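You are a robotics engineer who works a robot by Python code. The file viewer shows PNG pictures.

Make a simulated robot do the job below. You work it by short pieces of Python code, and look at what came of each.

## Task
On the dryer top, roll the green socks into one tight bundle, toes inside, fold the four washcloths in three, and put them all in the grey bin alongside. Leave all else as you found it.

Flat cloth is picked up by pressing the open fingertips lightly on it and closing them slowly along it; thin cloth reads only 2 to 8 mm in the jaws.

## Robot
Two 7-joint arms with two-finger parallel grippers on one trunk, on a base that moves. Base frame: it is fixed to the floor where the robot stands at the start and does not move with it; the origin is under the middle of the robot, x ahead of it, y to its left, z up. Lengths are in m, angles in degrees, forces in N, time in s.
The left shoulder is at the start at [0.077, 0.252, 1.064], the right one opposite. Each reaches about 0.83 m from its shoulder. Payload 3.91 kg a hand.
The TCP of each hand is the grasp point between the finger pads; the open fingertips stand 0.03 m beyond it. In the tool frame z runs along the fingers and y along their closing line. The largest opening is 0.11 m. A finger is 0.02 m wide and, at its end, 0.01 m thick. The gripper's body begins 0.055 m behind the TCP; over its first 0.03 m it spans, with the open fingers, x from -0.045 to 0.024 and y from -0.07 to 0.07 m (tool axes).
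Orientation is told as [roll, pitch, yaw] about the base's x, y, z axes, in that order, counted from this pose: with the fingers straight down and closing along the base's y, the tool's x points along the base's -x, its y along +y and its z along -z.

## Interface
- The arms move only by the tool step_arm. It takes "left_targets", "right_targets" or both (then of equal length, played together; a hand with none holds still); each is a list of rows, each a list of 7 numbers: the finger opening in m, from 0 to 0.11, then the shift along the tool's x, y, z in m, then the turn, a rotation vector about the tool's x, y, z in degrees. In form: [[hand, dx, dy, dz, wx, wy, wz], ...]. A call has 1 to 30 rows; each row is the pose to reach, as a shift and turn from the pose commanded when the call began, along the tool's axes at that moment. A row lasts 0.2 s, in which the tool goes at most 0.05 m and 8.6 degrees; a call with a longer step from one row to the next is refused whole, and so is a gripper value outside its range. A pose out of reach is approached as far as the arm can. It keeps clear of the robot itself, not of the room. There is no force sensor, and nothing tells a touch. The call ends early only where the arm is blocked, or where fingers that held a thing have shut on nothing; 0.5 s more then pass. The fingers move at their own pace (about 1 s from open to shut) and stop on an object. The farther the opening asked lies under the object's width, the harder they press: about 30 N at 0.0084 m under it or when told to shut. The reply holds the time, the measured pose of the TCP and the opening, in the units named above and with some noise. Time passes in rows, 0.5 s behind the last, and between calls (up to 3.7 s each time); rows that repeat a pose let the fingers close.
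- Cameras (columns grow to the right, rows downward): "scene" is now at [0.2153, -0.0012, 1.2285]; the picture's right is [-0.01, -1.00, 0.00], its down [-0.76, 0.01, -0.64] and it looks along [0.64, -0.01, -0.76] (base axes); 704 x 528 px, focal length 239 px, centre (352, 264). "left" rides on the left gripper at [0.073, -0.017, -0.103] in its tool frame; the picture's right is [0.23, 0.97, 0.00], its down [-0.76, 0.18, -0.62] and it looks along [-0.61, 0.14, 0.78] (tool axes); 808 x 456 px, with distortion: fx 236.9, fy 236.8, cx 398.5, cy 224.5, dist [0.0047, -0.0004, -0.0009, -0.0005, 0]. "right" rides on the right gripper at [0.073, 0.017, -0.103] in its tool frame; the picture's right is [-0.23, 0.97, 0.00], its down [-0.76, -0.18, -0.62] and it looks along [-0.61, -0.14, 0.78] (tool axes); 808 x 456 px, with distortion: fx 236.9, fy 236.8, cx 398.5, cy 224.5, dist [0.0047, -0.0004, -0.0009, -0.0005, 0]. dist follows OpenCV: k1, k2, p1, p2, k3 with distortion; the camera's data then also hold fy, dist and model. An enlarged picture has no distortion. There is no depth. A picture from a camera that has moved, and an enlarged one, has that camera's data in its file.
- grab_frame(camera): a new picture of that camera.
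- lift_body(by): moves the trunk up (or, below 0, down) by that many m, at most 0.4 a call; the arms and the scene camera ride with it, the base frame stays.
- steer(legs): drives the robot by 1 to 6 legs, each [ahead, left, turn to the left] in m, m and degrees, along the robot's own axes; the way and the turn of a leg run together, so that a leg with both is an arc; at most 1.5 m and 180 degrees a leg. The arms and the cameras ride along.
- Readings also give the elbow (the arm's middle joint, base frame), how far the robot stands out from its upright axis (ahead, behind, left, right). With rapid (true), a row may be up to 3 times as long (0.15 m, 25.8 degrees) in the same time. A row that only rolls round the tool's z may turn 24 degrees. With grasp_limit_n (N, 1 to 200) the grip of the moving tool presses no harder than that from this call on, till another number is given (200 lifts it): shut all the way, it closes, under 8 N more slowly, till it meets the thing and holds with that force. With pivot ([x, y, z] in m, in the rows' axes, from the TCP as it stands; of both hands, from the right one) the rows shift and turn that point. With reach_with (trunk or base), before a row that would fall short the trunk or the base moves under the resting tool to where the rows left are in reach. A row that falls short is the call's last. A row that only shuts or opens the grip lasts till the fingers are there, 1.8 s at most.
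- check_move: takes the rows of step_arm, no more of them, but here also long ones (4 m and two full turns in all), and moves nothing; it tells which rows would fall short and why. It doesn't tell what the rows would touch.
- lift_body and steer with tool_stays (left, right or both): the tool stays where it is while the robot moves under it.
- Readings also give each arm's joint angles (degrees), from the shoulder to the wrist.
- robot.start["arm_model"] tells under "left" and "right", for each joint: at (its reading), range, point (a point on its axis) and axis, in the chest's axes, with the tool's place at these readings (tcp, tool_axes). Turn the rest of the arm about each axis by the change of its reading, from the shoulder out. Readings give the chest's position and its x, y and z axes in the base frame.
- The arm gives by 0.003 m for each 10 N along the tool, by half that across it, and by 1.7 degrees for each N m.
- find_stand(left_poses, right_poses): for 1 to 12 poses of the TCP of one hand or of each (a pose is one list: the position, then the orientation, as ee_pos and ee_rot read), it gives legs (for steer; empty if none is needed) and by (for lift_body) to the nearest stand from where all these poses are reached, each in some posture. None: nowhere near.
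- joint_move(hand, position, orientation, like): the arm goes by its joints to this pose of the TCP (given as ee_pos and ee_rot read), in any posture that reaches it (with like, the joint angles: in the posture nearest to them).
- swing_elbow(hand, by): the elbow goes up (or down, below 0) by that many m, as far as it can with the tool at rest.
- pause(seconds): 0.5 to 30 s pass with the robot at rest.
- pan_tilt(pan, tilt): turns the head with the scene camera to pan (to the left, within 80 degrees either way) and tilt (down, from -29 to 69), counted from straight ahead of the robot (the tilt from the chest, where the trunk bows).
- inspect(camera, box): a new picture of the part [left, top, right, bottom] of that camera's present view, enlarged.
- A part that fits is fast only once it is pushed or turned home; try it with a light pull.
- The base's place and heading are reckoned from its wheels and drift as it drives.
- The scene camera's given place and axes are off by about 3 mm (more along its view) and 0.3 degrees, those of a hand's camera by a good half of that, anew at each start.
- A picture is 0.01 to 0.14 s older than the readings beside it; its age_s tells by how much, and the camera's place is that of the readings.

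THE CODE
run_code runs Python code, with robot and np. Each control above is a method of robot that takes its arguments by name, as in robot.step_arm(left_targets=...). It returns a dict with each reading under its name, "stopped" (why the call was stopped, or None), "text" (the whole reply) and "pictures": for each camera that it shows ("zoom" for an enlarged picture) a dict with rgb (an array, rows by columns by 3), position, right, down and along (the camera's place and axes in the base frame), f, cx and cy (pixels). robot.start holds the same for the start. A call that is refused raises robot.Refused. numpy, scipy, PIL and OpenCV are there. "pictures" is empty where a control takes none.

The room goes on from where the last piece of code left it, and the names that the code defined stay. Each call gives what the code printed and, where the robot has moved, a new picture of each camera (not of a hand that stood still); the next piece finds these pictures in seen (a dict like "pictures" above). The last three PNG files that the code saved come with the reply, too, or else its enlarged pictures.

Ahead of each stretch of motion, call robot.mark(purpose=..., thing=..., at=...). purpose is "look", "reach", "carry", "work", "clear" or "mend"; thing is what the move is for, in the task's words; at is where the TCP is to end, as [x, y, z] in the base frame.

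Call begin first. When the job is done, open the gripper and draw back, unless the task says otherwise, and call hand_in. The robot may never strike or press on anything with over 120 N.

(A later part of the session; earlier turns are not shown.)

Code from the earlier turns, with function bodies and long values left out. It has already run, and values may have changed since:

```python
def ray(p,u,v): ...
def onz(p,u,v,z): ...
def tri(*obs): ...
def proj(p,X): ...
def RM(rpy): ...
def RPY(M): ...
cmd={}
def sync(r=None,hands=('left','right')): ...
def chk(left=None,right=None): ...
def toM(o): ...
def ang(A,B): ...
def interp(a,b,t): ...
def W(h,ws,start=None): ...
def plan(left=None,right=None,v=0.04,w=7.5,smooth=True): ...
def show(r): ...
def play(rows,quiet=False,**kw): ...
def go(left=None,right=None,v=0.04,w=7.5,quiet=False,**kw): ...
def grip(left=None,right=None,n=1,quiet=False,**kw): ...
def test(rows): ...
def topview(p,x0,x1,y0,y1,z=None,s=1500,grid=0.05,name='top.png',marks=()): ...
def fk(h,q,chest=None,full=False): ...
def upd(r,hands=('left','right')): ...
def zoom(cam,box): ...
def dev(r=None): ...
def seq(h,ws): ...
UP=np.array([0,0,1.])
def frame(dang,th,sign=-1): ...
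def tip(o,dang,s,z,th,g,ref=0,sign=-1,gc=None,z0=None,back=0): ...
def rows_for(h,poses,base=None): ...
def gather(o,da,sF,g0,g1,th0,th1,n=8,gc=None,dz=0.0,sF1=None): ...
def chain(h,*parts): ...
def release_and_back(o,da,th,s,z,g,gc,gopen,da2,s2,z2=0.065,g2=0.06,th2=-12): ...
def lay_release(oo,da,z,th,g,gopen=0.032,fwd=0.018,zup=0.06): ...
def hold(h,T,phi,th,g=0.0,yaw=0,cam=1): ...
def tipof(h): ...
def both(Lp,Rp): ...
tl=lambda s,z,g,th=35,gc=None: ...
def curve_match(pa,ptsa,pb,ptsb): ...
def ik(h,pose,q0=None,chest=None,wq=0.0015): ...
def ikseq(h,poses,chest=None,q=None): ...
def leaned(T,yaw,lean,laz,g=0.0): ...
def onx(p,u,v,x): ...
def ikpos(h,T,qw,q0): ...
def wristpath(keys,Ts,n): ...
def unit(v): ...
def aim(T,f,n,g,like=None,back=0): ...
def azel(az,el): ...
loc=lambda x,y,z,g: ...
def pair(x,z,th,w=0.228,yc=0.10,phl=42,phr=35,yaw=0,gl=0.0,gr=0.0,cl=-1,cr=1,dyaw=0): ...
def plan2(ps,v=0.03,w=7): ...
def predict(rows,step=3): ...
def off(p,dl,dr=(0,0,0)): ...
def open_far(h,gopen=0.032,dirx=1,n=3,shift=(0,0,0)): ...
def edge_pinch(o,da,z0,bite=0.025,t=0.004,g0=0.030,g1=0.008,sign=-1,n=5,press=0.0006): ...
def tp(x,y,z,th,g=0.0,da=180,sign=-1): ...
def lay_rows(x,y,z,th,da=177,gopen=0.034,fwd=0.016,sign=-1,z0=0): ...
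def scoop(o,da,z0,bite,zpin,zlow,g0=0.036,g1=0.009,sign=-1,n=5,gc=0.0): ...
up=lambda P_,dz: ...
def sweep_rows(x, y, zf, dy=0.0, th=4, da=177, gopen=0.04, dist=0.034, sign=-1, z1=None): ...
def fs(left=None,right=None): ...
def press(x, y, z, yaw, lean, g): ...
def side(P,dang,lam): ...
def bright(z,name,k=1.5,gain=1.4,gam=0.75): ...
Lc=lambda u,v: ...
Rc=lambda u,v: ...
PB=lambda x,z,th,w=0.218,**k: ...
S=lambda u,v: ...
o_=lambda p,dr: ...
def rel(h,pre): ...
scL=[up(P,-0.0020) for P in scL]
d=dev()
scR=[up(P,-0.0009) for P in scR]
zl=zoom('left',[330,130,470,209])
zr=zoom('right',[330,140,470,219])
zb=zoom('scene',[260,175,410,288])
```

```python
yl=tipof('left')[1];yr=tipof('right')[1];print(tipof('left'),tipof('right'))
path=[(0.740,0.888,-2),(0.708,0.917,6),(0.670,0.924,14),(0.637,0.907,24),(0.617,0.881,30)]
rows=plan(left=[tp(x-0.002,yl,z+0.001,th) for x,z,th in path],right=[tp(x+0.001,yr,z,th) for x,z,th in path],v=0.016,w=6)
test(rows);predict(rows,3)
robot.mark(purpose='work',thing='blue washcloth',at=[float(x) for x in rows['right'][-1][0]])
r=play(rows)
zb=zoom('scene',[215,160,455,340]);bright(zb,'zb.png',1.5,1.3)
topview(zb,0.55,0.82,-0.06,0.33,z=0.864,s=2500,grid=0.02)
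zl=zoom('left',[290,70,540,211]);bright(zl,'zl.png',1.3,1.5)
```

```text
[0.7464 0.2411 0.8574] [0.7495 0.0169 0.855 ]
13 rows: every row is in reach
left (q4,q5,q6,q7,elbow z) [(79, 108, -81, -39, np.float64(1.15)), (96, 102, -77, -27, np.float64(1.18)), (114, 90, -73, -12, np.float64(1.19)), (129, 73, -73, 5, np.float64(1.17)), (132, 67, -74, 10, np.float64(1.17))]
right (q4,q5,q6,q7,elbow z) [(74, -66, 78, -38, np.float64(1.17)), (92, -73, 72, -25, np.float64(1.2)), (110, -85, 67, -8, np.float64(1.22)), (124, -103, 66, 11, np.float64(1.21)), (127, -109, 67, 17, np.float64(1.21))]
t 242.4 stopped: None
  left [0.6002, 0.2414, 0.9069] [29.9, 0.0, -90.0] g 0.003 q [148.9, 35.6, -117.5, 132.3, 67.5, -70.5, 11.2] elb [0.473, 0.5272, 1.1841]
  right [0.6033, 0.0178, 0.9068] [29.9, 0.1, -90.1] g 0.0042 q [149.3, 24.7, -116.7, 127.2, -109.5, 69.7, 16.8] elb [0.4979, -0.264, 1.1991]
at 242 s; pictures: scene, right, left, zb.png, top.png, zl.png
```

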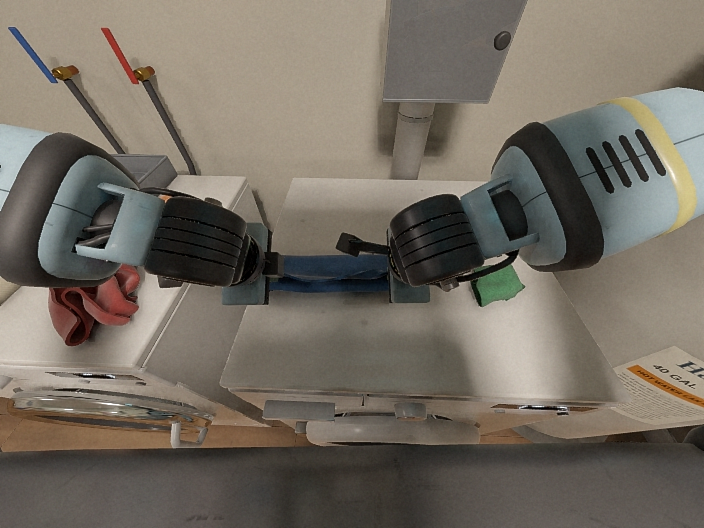

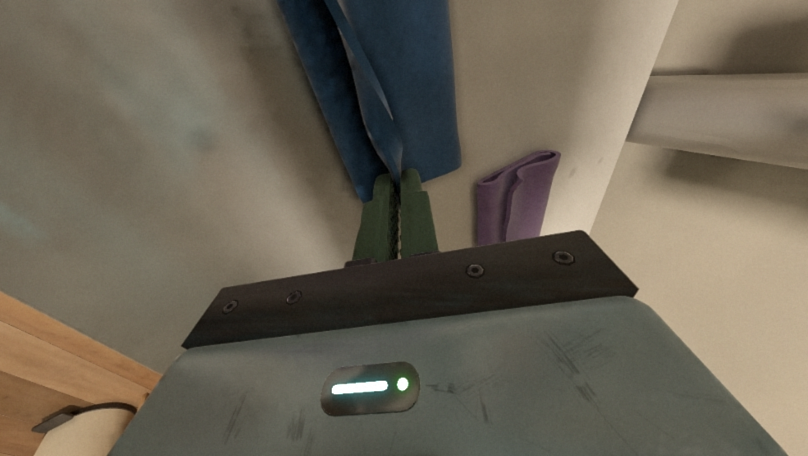

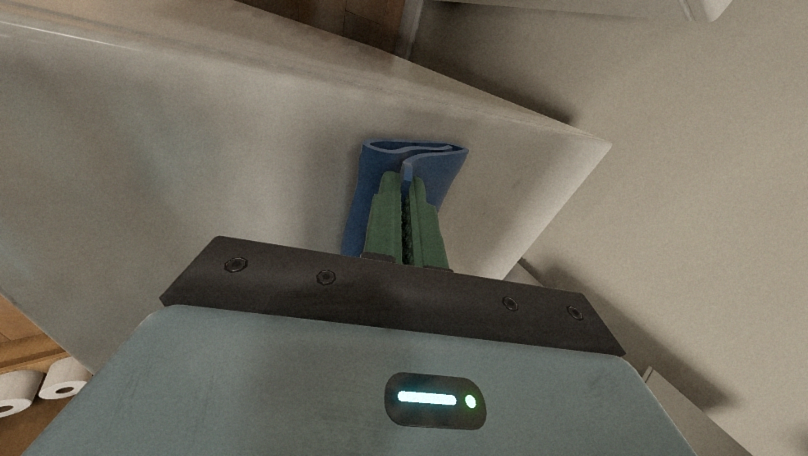

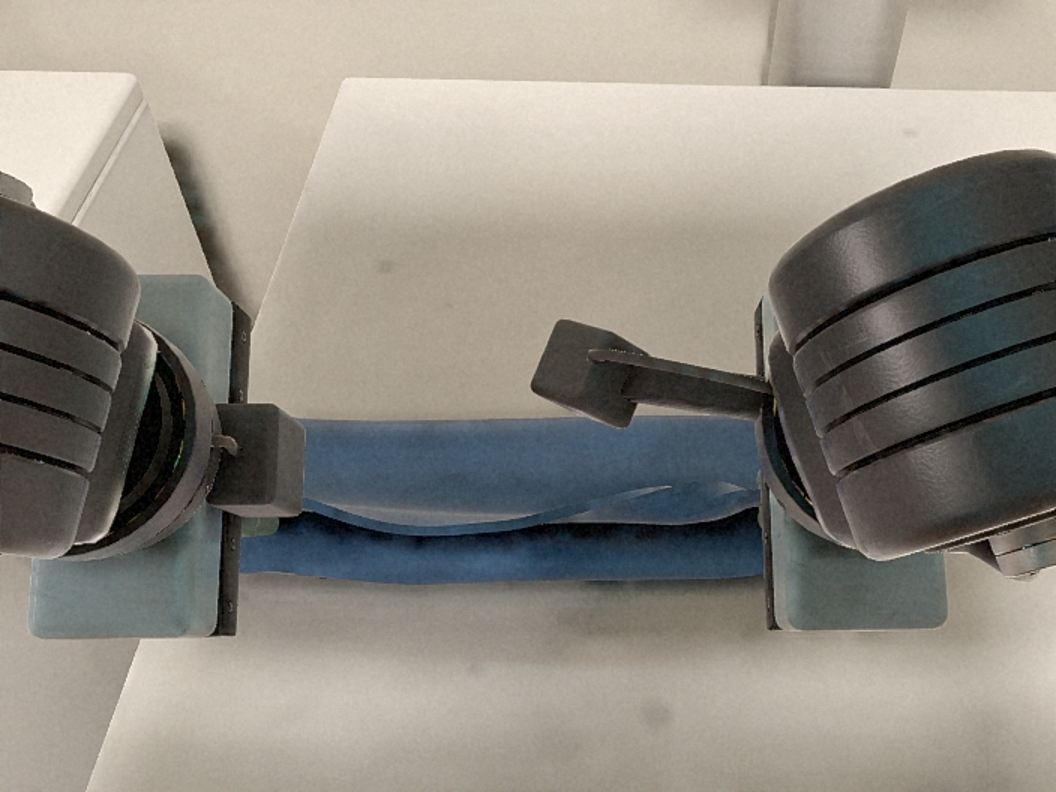

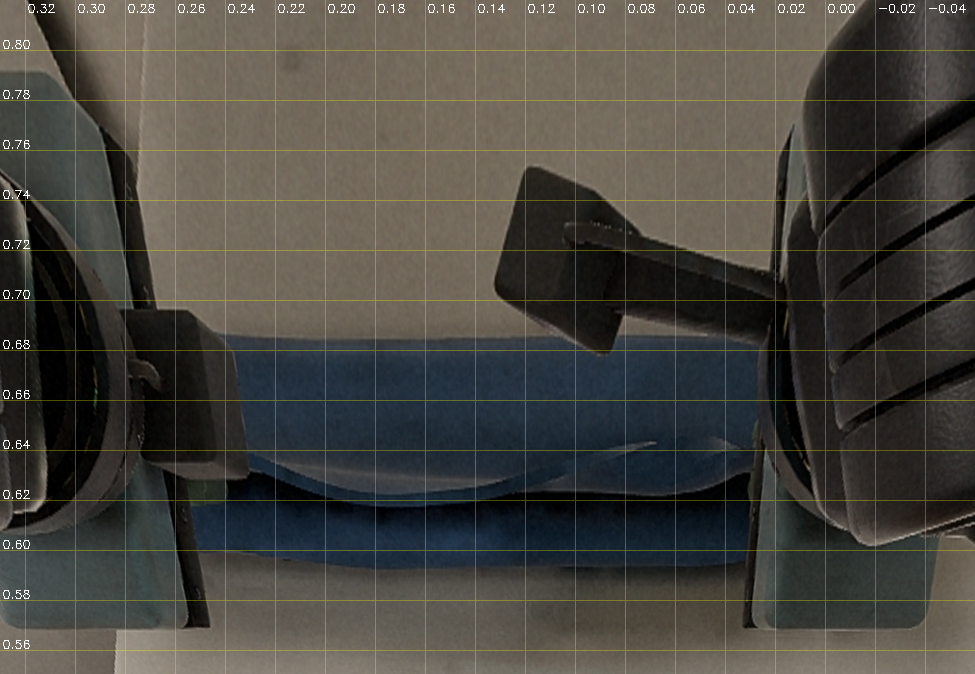

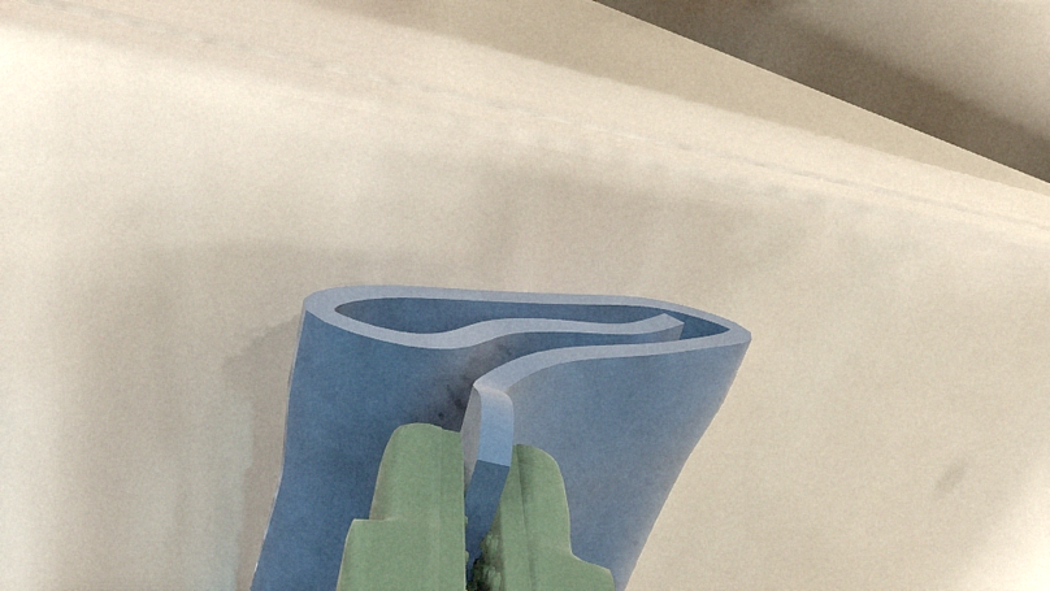

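```python
def brush(x,y,z,th0,dy=0.0,dist=0.024,da=180,sign=-1):
    t=lambda s,yy,zz,th,g: tip((x,yy),da,s,zz,th,g,-1,sign=sign,z0=0)
    rows=[t(0,y,z+0.001,th0-6,0.013),t(0,y,z+0.002,th0-14,0.023),t(0,y+dy*0.3,z+0.002,th0-21,0.033),t(0.003,y+dy*0.6,z+0.001,3,0.04)]
    rows+=[t(s,y+dy,z,2,0.04) for s in np.linspace(0.009,dist,3)]
    rows+=[t(dist+0.004,y+dy,z+0.014,2,0.04),t(dist+0.004,y+dy,z+0.04,2,0.04)]
    return rows
rows={'left':brush(0.6165,yl,0.882,30,-0.004),'right':brush(0.6195,yr,0.881,30,0.012)}
test(rows)
robot.mark(purpose='clear',thing='blue washcloth',at=[float(x) for x in rows['right'][-1][0]])
r=play(rows)
```

```text
9 rows: every row is in reach
t 244.9 stopped: None
  left [0.5678, 0.2374, 0.9502] [2.1, -0.1, -90.2] g 0.0398 q [150.6, 35.8, -109.2, 119.5, 107.4, -77.3, -12.1] elb [0.4679, 0.5271, 1.1958]
  right [0.5706, 0.0294, 0.9495] [2.2, 0.2, -90.0] g 0.0402 q [149.0, 25.5, -107.0, 114.0, -71.5, 76.0, -7.0] elb [0.496, -0.266, 1.2011]
at 245 s; pictures: scene, right, left
```

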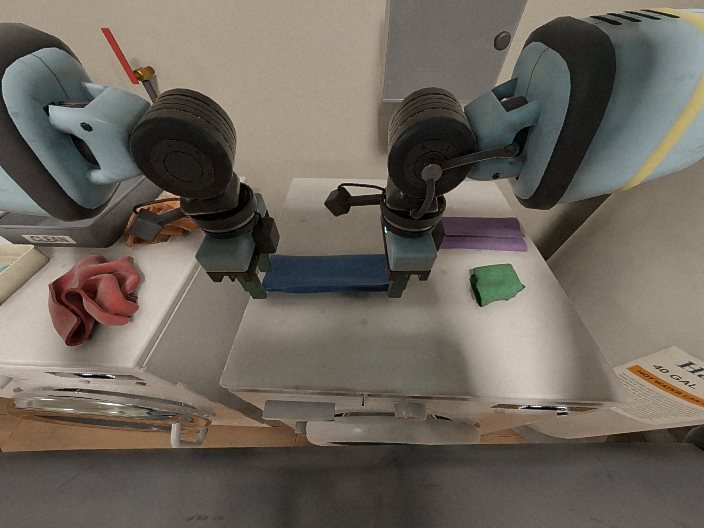

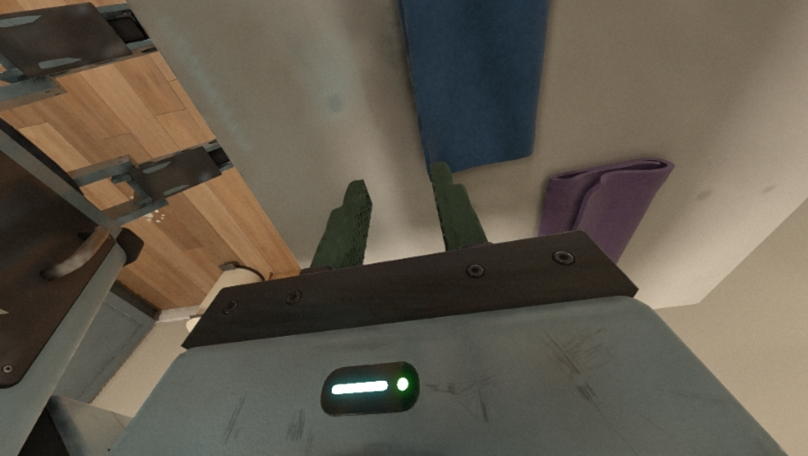

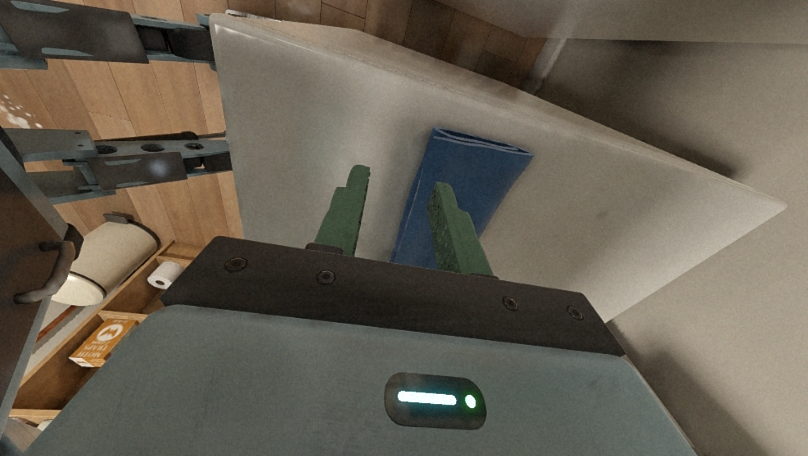

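```python
zb=zoom('scene',[245,205,425,340]);bright(zb,'zb.png',1.5,1.3)
topview(zb,0.55,0.75,-0.06,0.33,z=0.866,s=2500,grid=0.02)
zl=zoom('left',[340,100,590,241]);zr=zoom('right',[300,0,680,214])
bright({'rgb':np.vstack([zl['rgb'],zr['rgb']])},'h.png',1.2,1.6)
```

```text
at 245 s; pictures: zb.png, top.png, h.png
```

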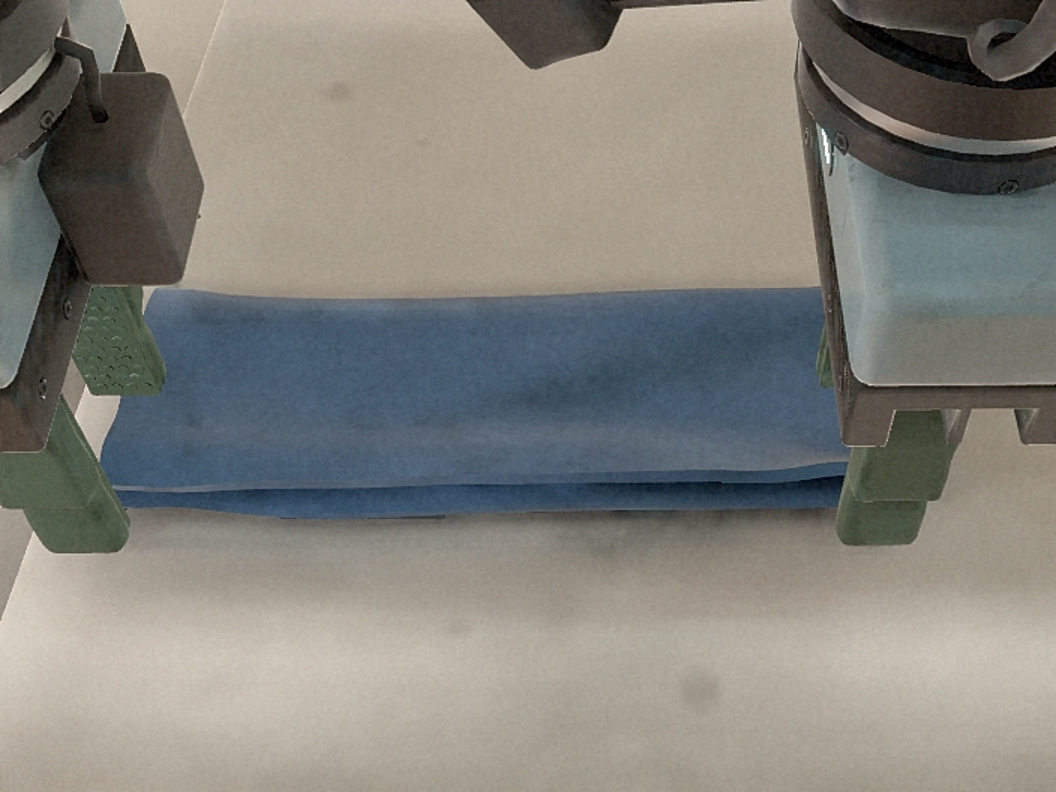

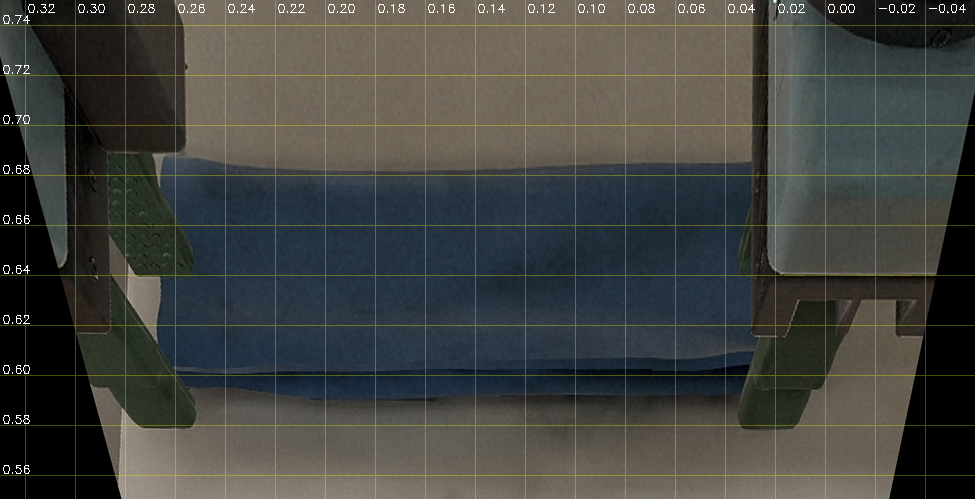

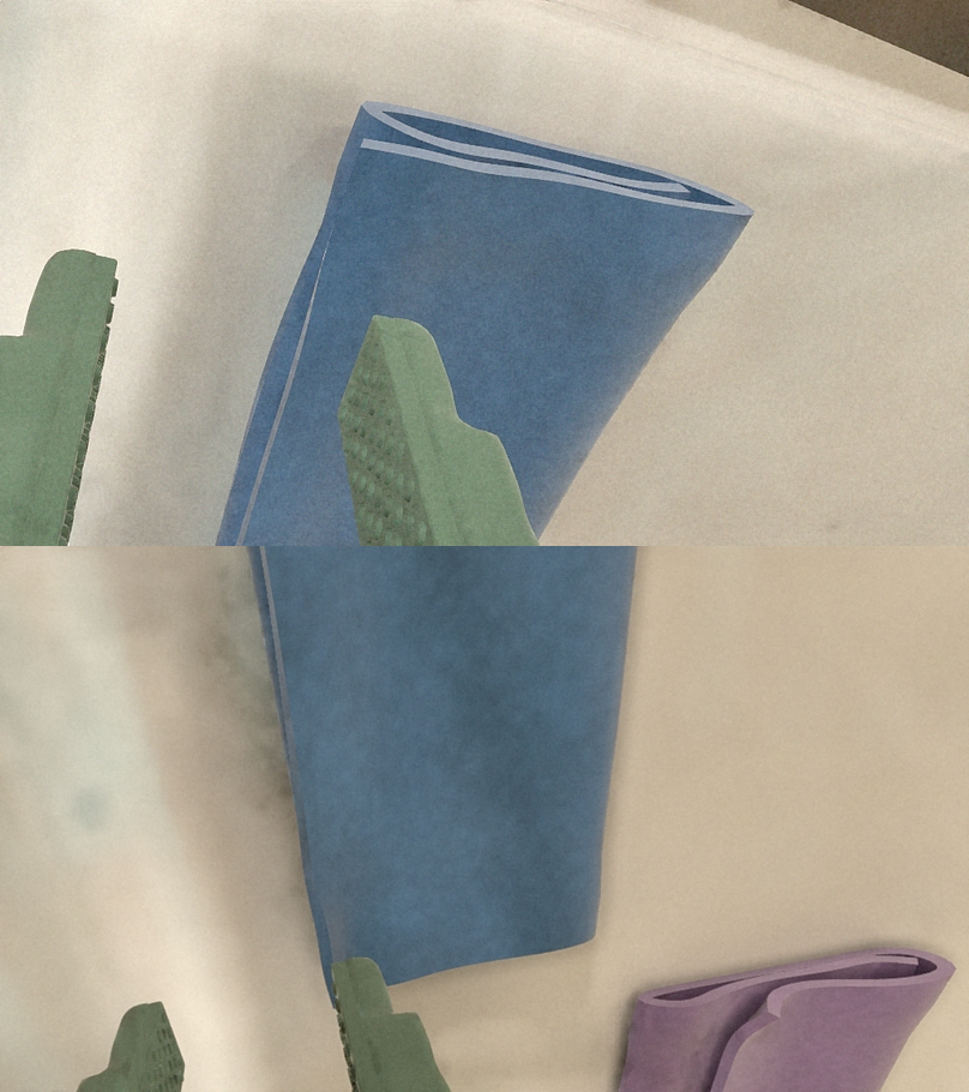

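```python
zred=zoom('scene',[25,243,165,350]);bright(zred,'zb.png',2,1.2,0.85)
p=robot.grab_frame(camera='scene')['pictures']['scene']
topview(p,0.44,0.80,0.36,0.76,z=0.87,s=2000,grid=0.02)
```

```text
at 245 s; pictures: zb.png, top.png
```

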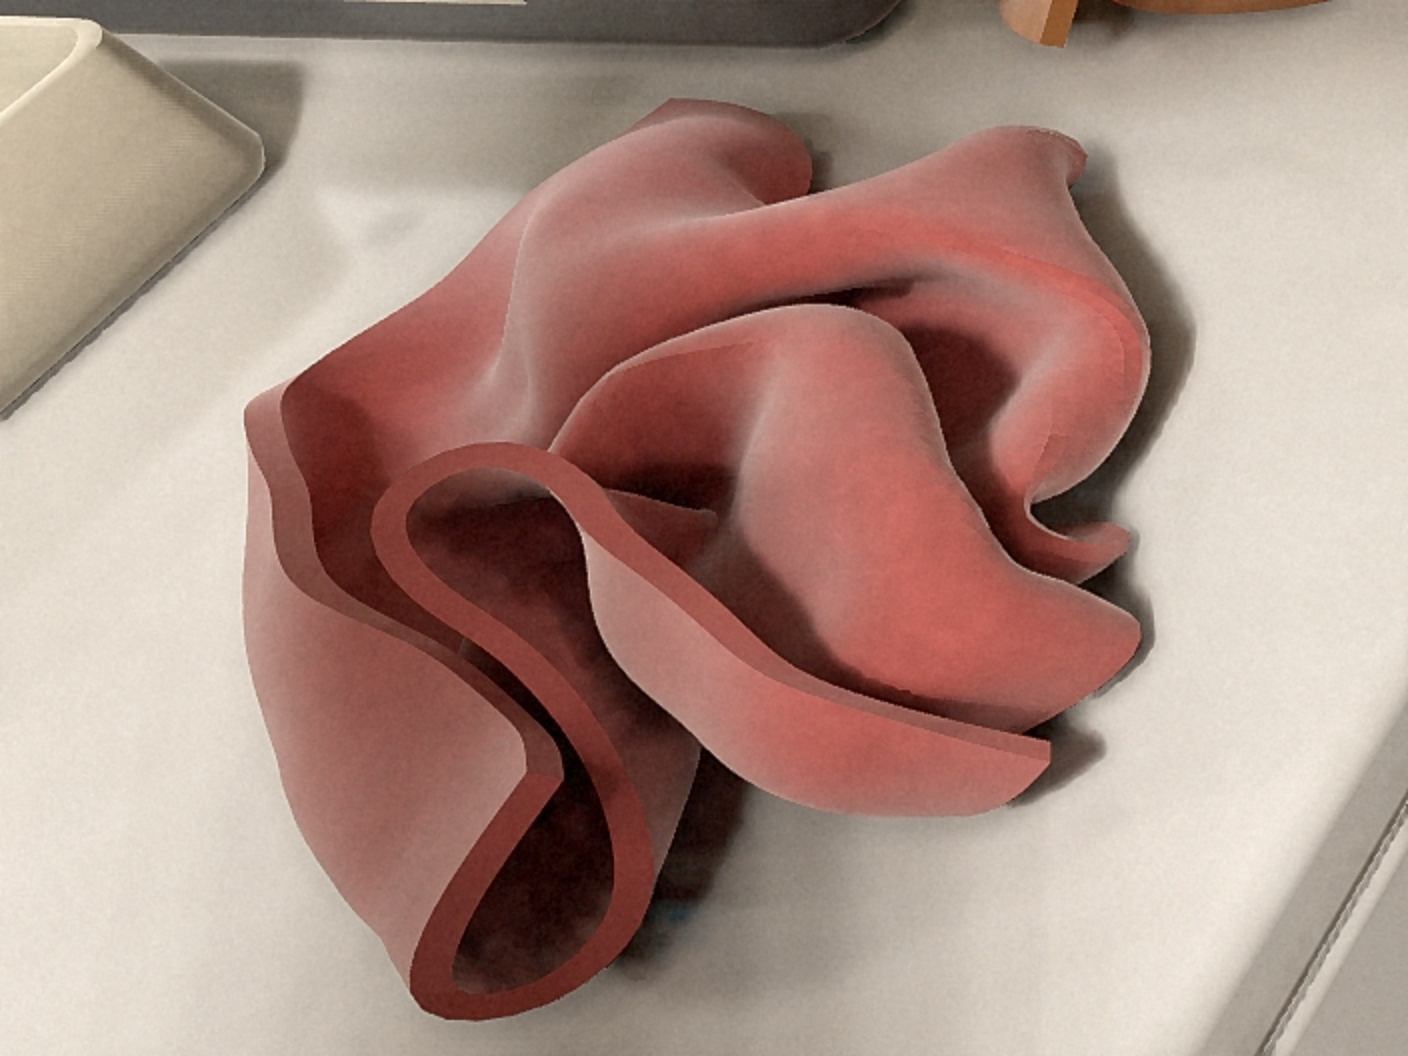

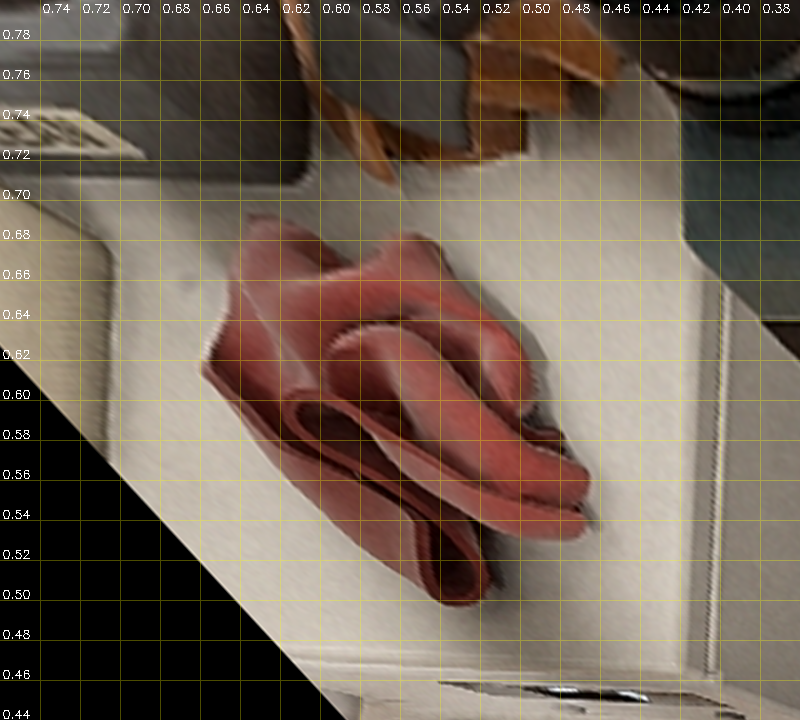

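```python
Sr=lambda u,v:(zred,u/2,v/2)
for z in (0.865,0.875,0.885): print(z,onz(*Sr(1048,748),z),onz(*Sr(545,775),z))
R2=np.array([0.545,0.475,0.872])
f=azel(85,-60)
Lp=aim(R2,f,azel(-5,0),0.034,like=cmd['left'][1],back=0.065)
pr0=tp(0.641,0.125,0.8645,0,0.026);pr0=(pr0[0],pr0[1],0.026)
Rr=chain('right',([up(pr0,0.03),up(pr0,0.012)],0.025,7),([pr0],0.007,7))['right']
Lr=plan(left=[(Lp[0]+np.array([0.01,-0.08,0.025]),interp(cmd['left'],Lp,0.6)[1],0.036),Lp],v=0.03,w=6)['left']
rows=both(Lr,Rr);test(rows);predict(rows,2)
```

```text
0.865 [0.5439 0.4725 0.865 ] [0.5399 0.5544 0.865 ]
0.875 [0.5386 0.4623 0.875 ] [0.5348 0.5421 0.875 ]
0.885 [0.5333 0.4522 0.885 ] [0.5296 0.5297 0.885 ]
8 rows: every row is in reach
left (q4,q5,q6,q7,elbow z) [(122, 108, -86, -16, np.float64(1.21)), (125, 106, -94, -20, np.float64(1.21)), (128, 98, -99, -24, np.float64(1.2)), (130, 94, -101, -25, np.float64(1.19)), (130, 94, -101, -25, np.float64(1.19))]
right (q4,q5,q6,q7,elbow z) [(104, -71, 76, -10, np.float64(1.19)), (93, -70, 77, -13, np.float64(1.18)), (86, -71, 76, -15, np.float64(1.16)), (86, -72, 75, -15, np.float64(1.15)), (86, -72, 75, -15, np.float64(1.15))]
at 245 s; pictures: scene
```

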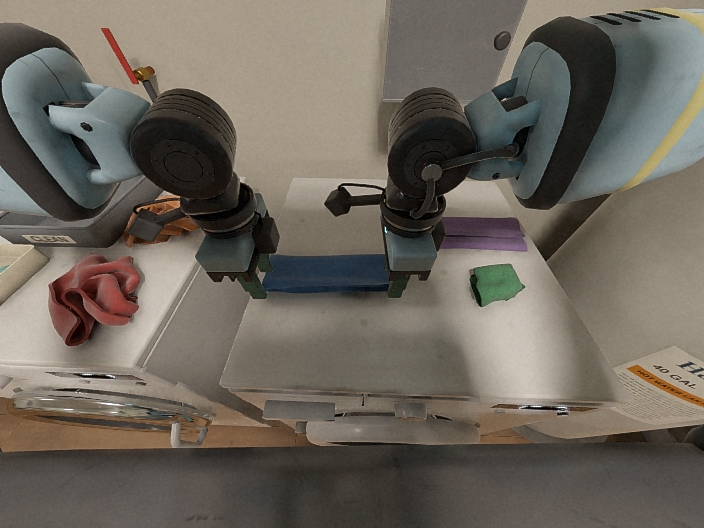

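```python
robot.mark(purpose='reach',thing='blue washcloth and red washcloth',at=[float(x) for x in pr0[0]])
r=play(rows);print(dev())
```

```text
t 246.9 stopped: None
  left [0.5411, 0.4275, 0.9531] [0.0, 30.1, -95.3] g 0.0338 q [155.7, 53.3, -118.7, 130.1, 92.0, -104.6, -25.4] elb [0.4032, 0.6061, 1.1782]
  right [0.6407, 0.1251, 0.8947] [0.2, -0.1, -90.0] g 0.026 q [138.9, 6.1, -109.0, 86.3, -71.5, 74.9, -15.0] elb [0.5348, -0.156, 1.1559]
{'left': [0.0002, -0.0002, -0.0012], 'right': [-0.0003, 0.0001, 0.0002]}
at 247 s; pictures: scene, right, left
```

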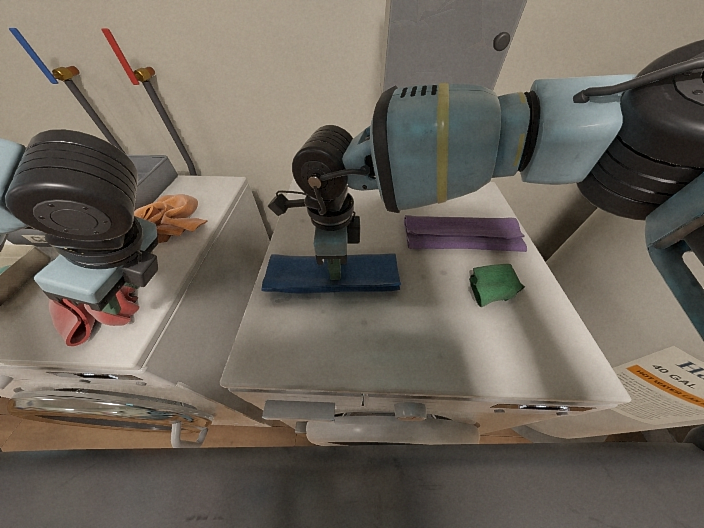

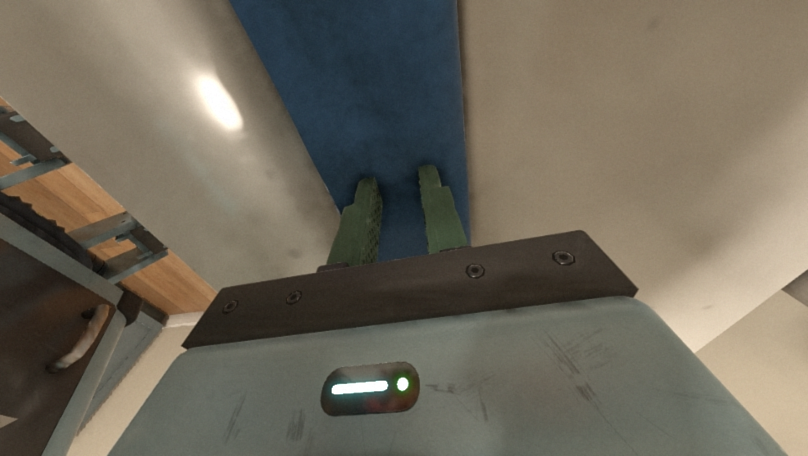

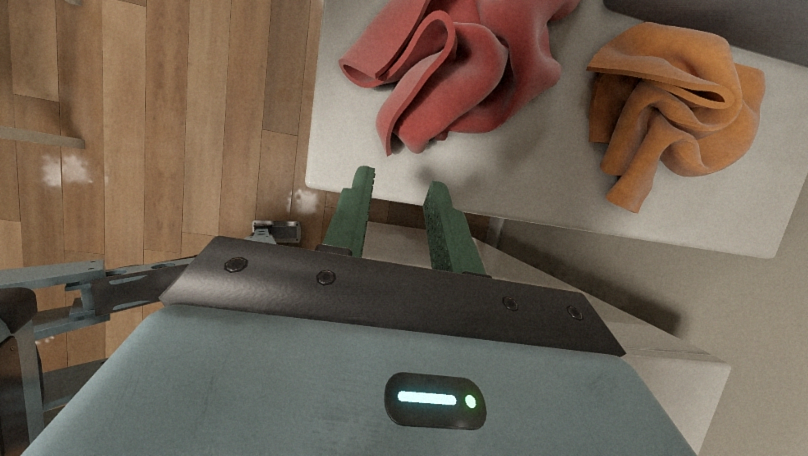

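```python
q_=lambda x,y,z:(lambda P:(P[0],P[1],0.026))(tp(x,y,z,0))
pr1=q_(0.508,0.122,0.8630)
rows=chain('right',[q_(0.641,0.125,0.8632)],([pr1],0.018,7))
test(rows);predict(rows,2)
robot.mark(purpose='carry',thing='blue washcloth',at=[float(x) for x in pr1[0]])
r=play(rows);print(dev())
zl=zoom('left',[300,0,600,169]);bright(zl,'zl.png',1.7,1.2,0.85)
zo=zoom('left',[510,10,808,225]);bright(zo,'zo.png',1.7,1.2,0.85)
```

```text
9 rows: every row is in reach
right (q4,q5,q6,q7,elbow z) [(90, -72, 74, -12, np.float64(1.16)), (98, -72, 72, -6, np.float64(1.17)), (104, -73, 71, 0, np.float64(1.18)), (111, -74, 69, 6, np.float64(1.18)), (114, -74, 69, 9, np.float64(1.19))]
t 249.0 stopped: None
  left [0.5411, 0.4274, 0.9531] [0.0, 30.1, -95.2] g 0.0338 q [155.6, 53.2, -118.7, 130.1, 92.0, -104.6, -25.3] elb [0.4032, 0.6061, 1.1782]
  right [0.5084, 0.1221, 0.8935] [0.2, 0.0, -90.2] g 0.026 q [144.6, 8.2, -107.9, 113.5, -74.1, 68.6, 9.1] elb [0.5239, -0.1681, 1.188]
{'left': [0.0002, -0.0003, -0.0012], 'right': [0.0004, 0.0001, 0.0005]}
at 249 s; pictures: scene, right, zl.png, zo.png
```

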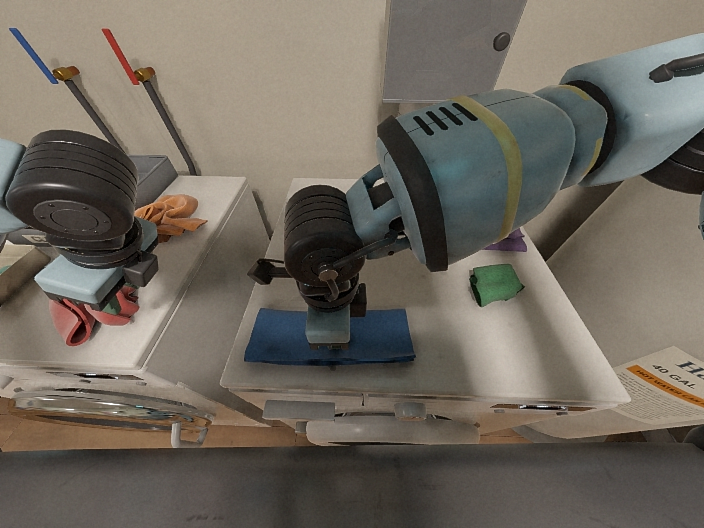

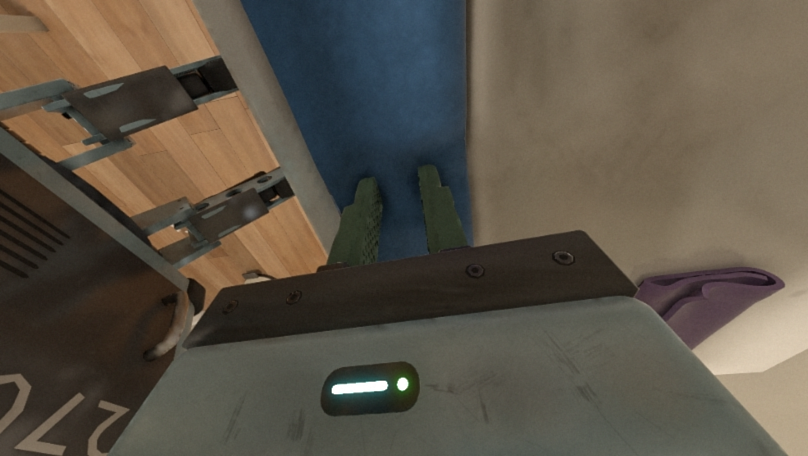

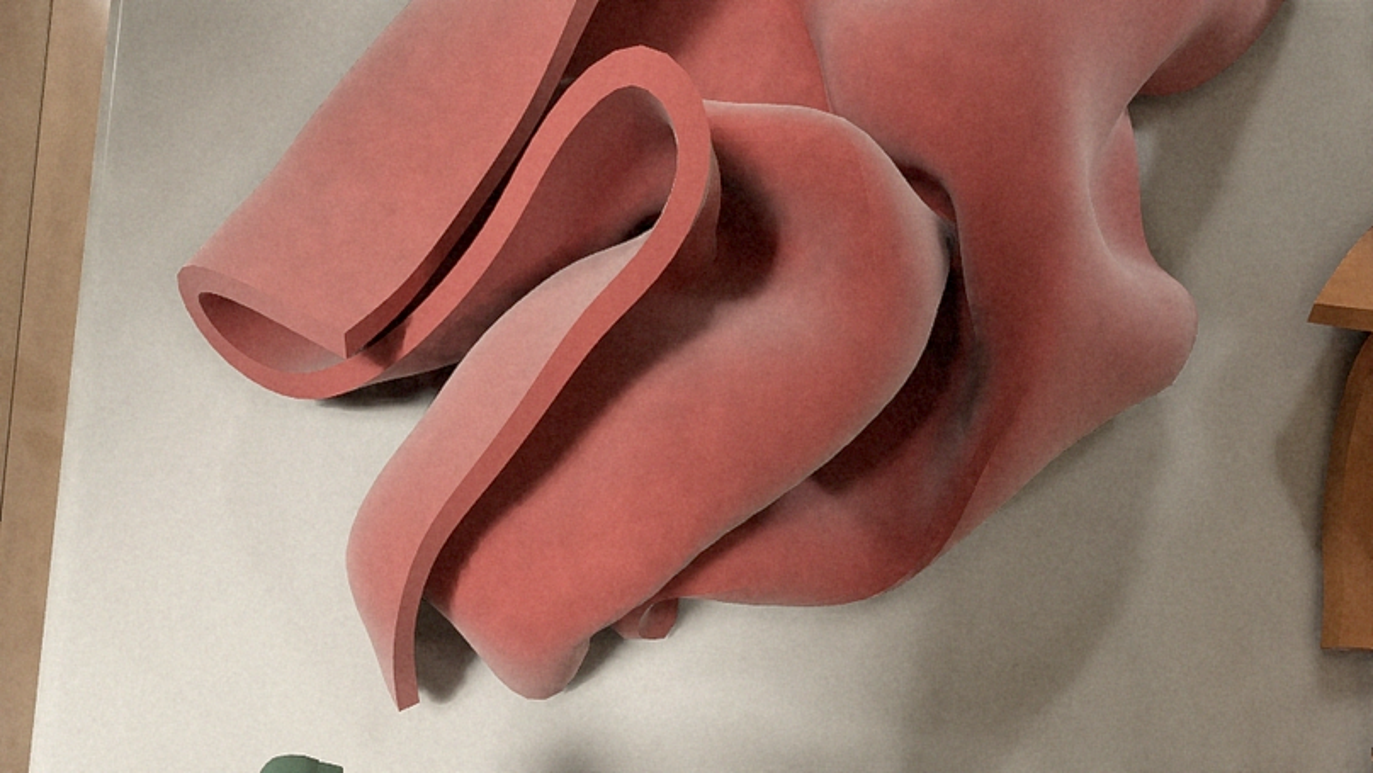

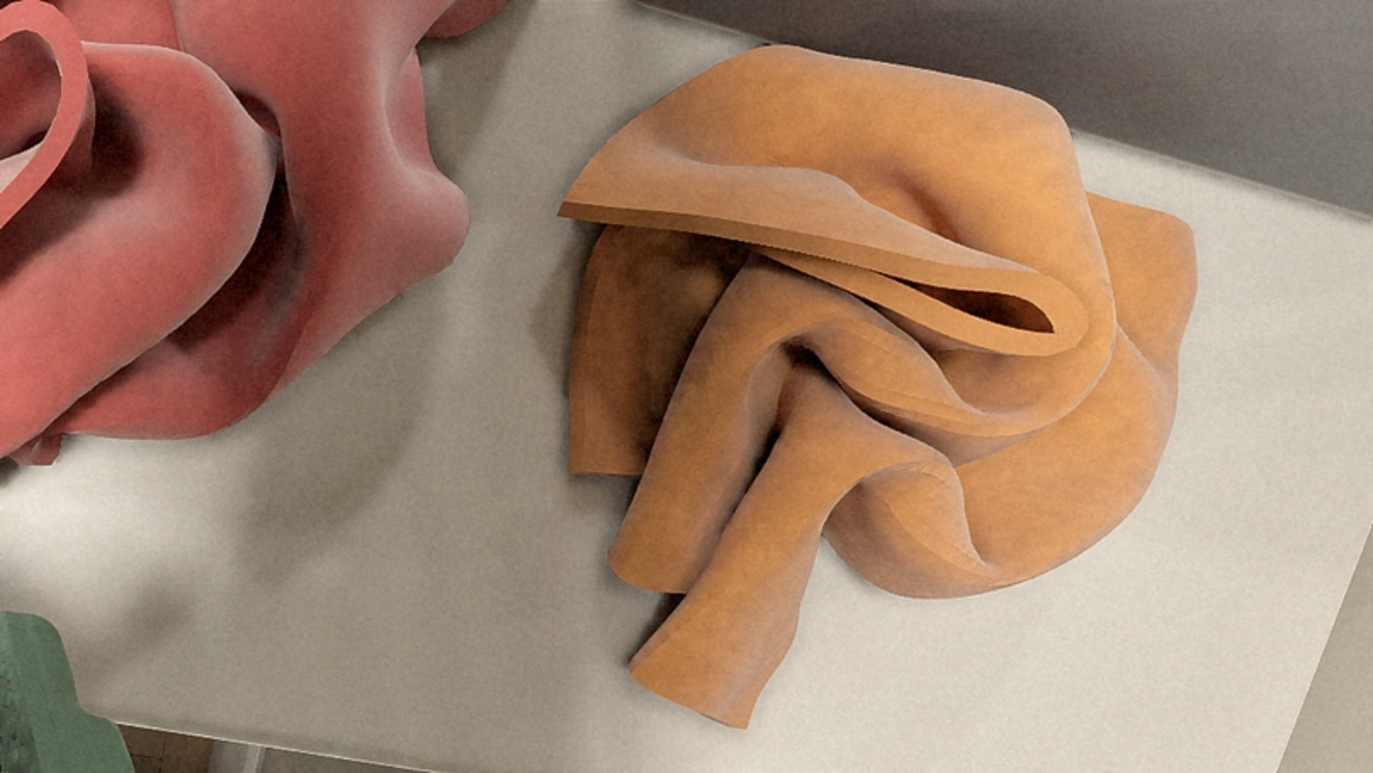

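```python
zo_or=zo
Lc=lambda u,v:(zl,u/1.7,v/1.7)
print('R2',tri(Sr(1048,748),Lc(408,706)))
print('R1',tri(Sr(545,775),Lc(348,345)))
e=curve_match(zl,[(u/1.7,v/1.7) for u,v in [(408,706),(404,660),(410,610),(428,555),(470,490),(530,410),(600,315),(670,230)]],zred,[(u/2,v/2) for u,v in [(1048,748),(950,728),(850,700),(780,670),(700,605),(620,540),(580,490),(530,458)]])
print('fold end',tri(Sr(1140,635),Lc(540,697)))
print('trough',onz(*Lc(425,600),0.858),onz(*Sr(1010,803),0.856))
```

```text
R2 (array([0.5396, 0.4672, 0.8708]), [0.0013173738349010558, 0.0013173738349011145])
R1 (array([0.523 , 0.5156, 0.8969]), [0.0007507180097016372, 0.0007507180097016203])
(240.0, 415.29411764705884) [0.5379 0.4666 0.8801] 0.0
(237.64705882352942, 388.2352941176471) [0.5317 0.4592 0.9665] 0.0
(241.1764705882353, 358.8235294117647) [0.5339 0.472  0.929 ] 0.0
(251.76470588235296, 326.47058823529414) [0.5381 0.486  0.9015] 0.0008
(276.47058823529414, 288.2352941176471) [0.5448 0.5    0.8895] 0.001
(311.7647058823529, 241.1764705882353) [0.5554 0.5209 0.8714] 0.0006
(352.94117647058823, 185.29411764705884) [0.5707 0.5511 0.8452] 0.0002
(394.11764705882354, 135.29411764705884) [0.5955 0.5982 0.7923] 0.0
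fold end (array([0.5661, 0.4732, 0.8614]), [0.0017394365284175402, 0.0017394365284177592])
trough [0.5405 0.4896 0.858 ] [0.5383 0.482  0.856 ]
at 249 s; pictures: none, as the robot has not moved
```

```python
c=onz(*Lc(408,706),0.871);print(c,onz(*Lc(410,610),0.878),onz(*Lc(428,555),0.881),onz(*Lc(347,555),0.866))
T=np.array([c[0]-0.003,c[1]+0.017,0.8665]);f=azel(88,-58);n=azel(-2,0)
Lg=aim(T,f,n,0.023,like=cmd['left'][1]);Lp=aim(T,f,n,0.023,like=cmd['left'][1],back=0.03)
Rready=aim((0.70,-0.03,0.99),azel(75,-15),azel(-15,0),0.04,like=hold('right',(0,0,0),70,0,cam=1)[1])
Rr=chain('right',([up(cmd['right'],0.03)],0.018,7),([Rready],0.03,7.5))['right']
Lr=chain('left',([Lp],0.012,6),([Lg],0.006,6))['left']
rows=both(Lr,Rr);print(len(Lr),len(Rr));test(rows);predict(rows,2)
```

```text
[0.5385 0.4678 0.871 ] [0.5367 0.4831 0.878 ] [0.5387 0.4918 0.881 ] [0.5249 0.4937 0.866 ]
9 13
13 rows: every row is in reach
left (q4,q5,q6,q7,elbow z) [(131, 89, -104, -24, np.float64(1.17)), (131, 86, -104, -23, np.float64(1.16)), (131, 84, -103, -23, np.float64(1.15)), (131, 82, -102, -24, np.float64(1.15)), (131, 81, -102, -24, np.float64(1.14)), (131, 81, -102, -24, np.float64(1.14)), (131, 81, -102, -24, np.float64(1.14))]
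right (q4,q5,q6,q7,elbow z) [(113, -70, 71, 7, np.float64(1.2)), (118, -76, 63, 3, np.float64(1.18)), (120, -77, 55, -4, np.float64(1.16)), (119, -73, 46, -16, np.float64(1.12)), (115, -63, 40, -32, np.float64(1.08)), (108, -47, 37, -52, np.float64(1.05)), (104, -38, 37, -61, np.float64(1.03))]
at 249 s; pictures: scene
```

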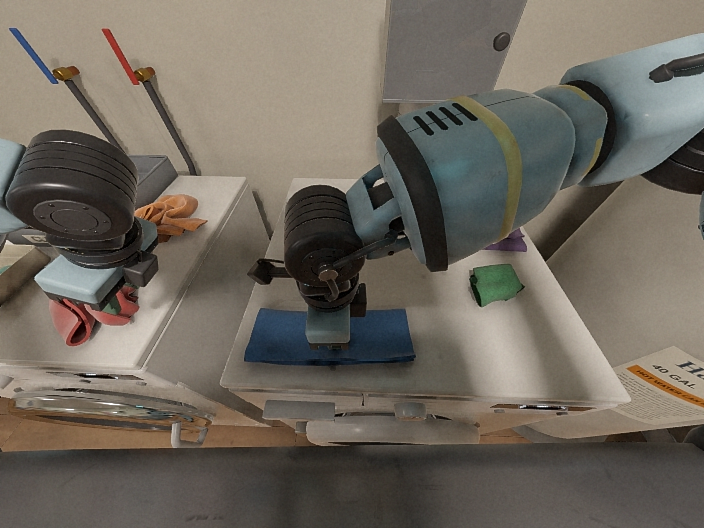

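```python
robot.mark(purpose='reach',thing='red washcloth',at=[float(x) for x in Lg[0]])
r=play(rows);print(dev())
zl=zoom('left',[310,100,510,213]);bright(zl,'zl.png',1.5,1.3,0.85)
zs=zoom('scene',[60,270,165,349]);bright(zs,'zb.png',1.5,1.3,0.85)
```

```text
t 252.2 stopped: None
  left [0.5348, 0.4693, 0.8903] [-0.1, 32.1, -92.1] g 0.0228 q [149.1, 59.0, -124.9, 131.1, 80.2, -102.2, -24.1] elb [0.3897, 0.628, 1.141]
  right [0.693, -0.0577, 0.997] [0.4, 74.9, -104.4] g 0.0402 q [107.7, 59.9, -75.3, 103.9, -37.9, 37.2, -61.8] elb [0.401, -0.422, 1.0279]
{'left': [-0.0001, 0.0004, -0.0016], 'right': [0.0005, 0.0003, -0.0008]}
at 252 s; pictures: scene, right, left, zl.png, zb.png
```

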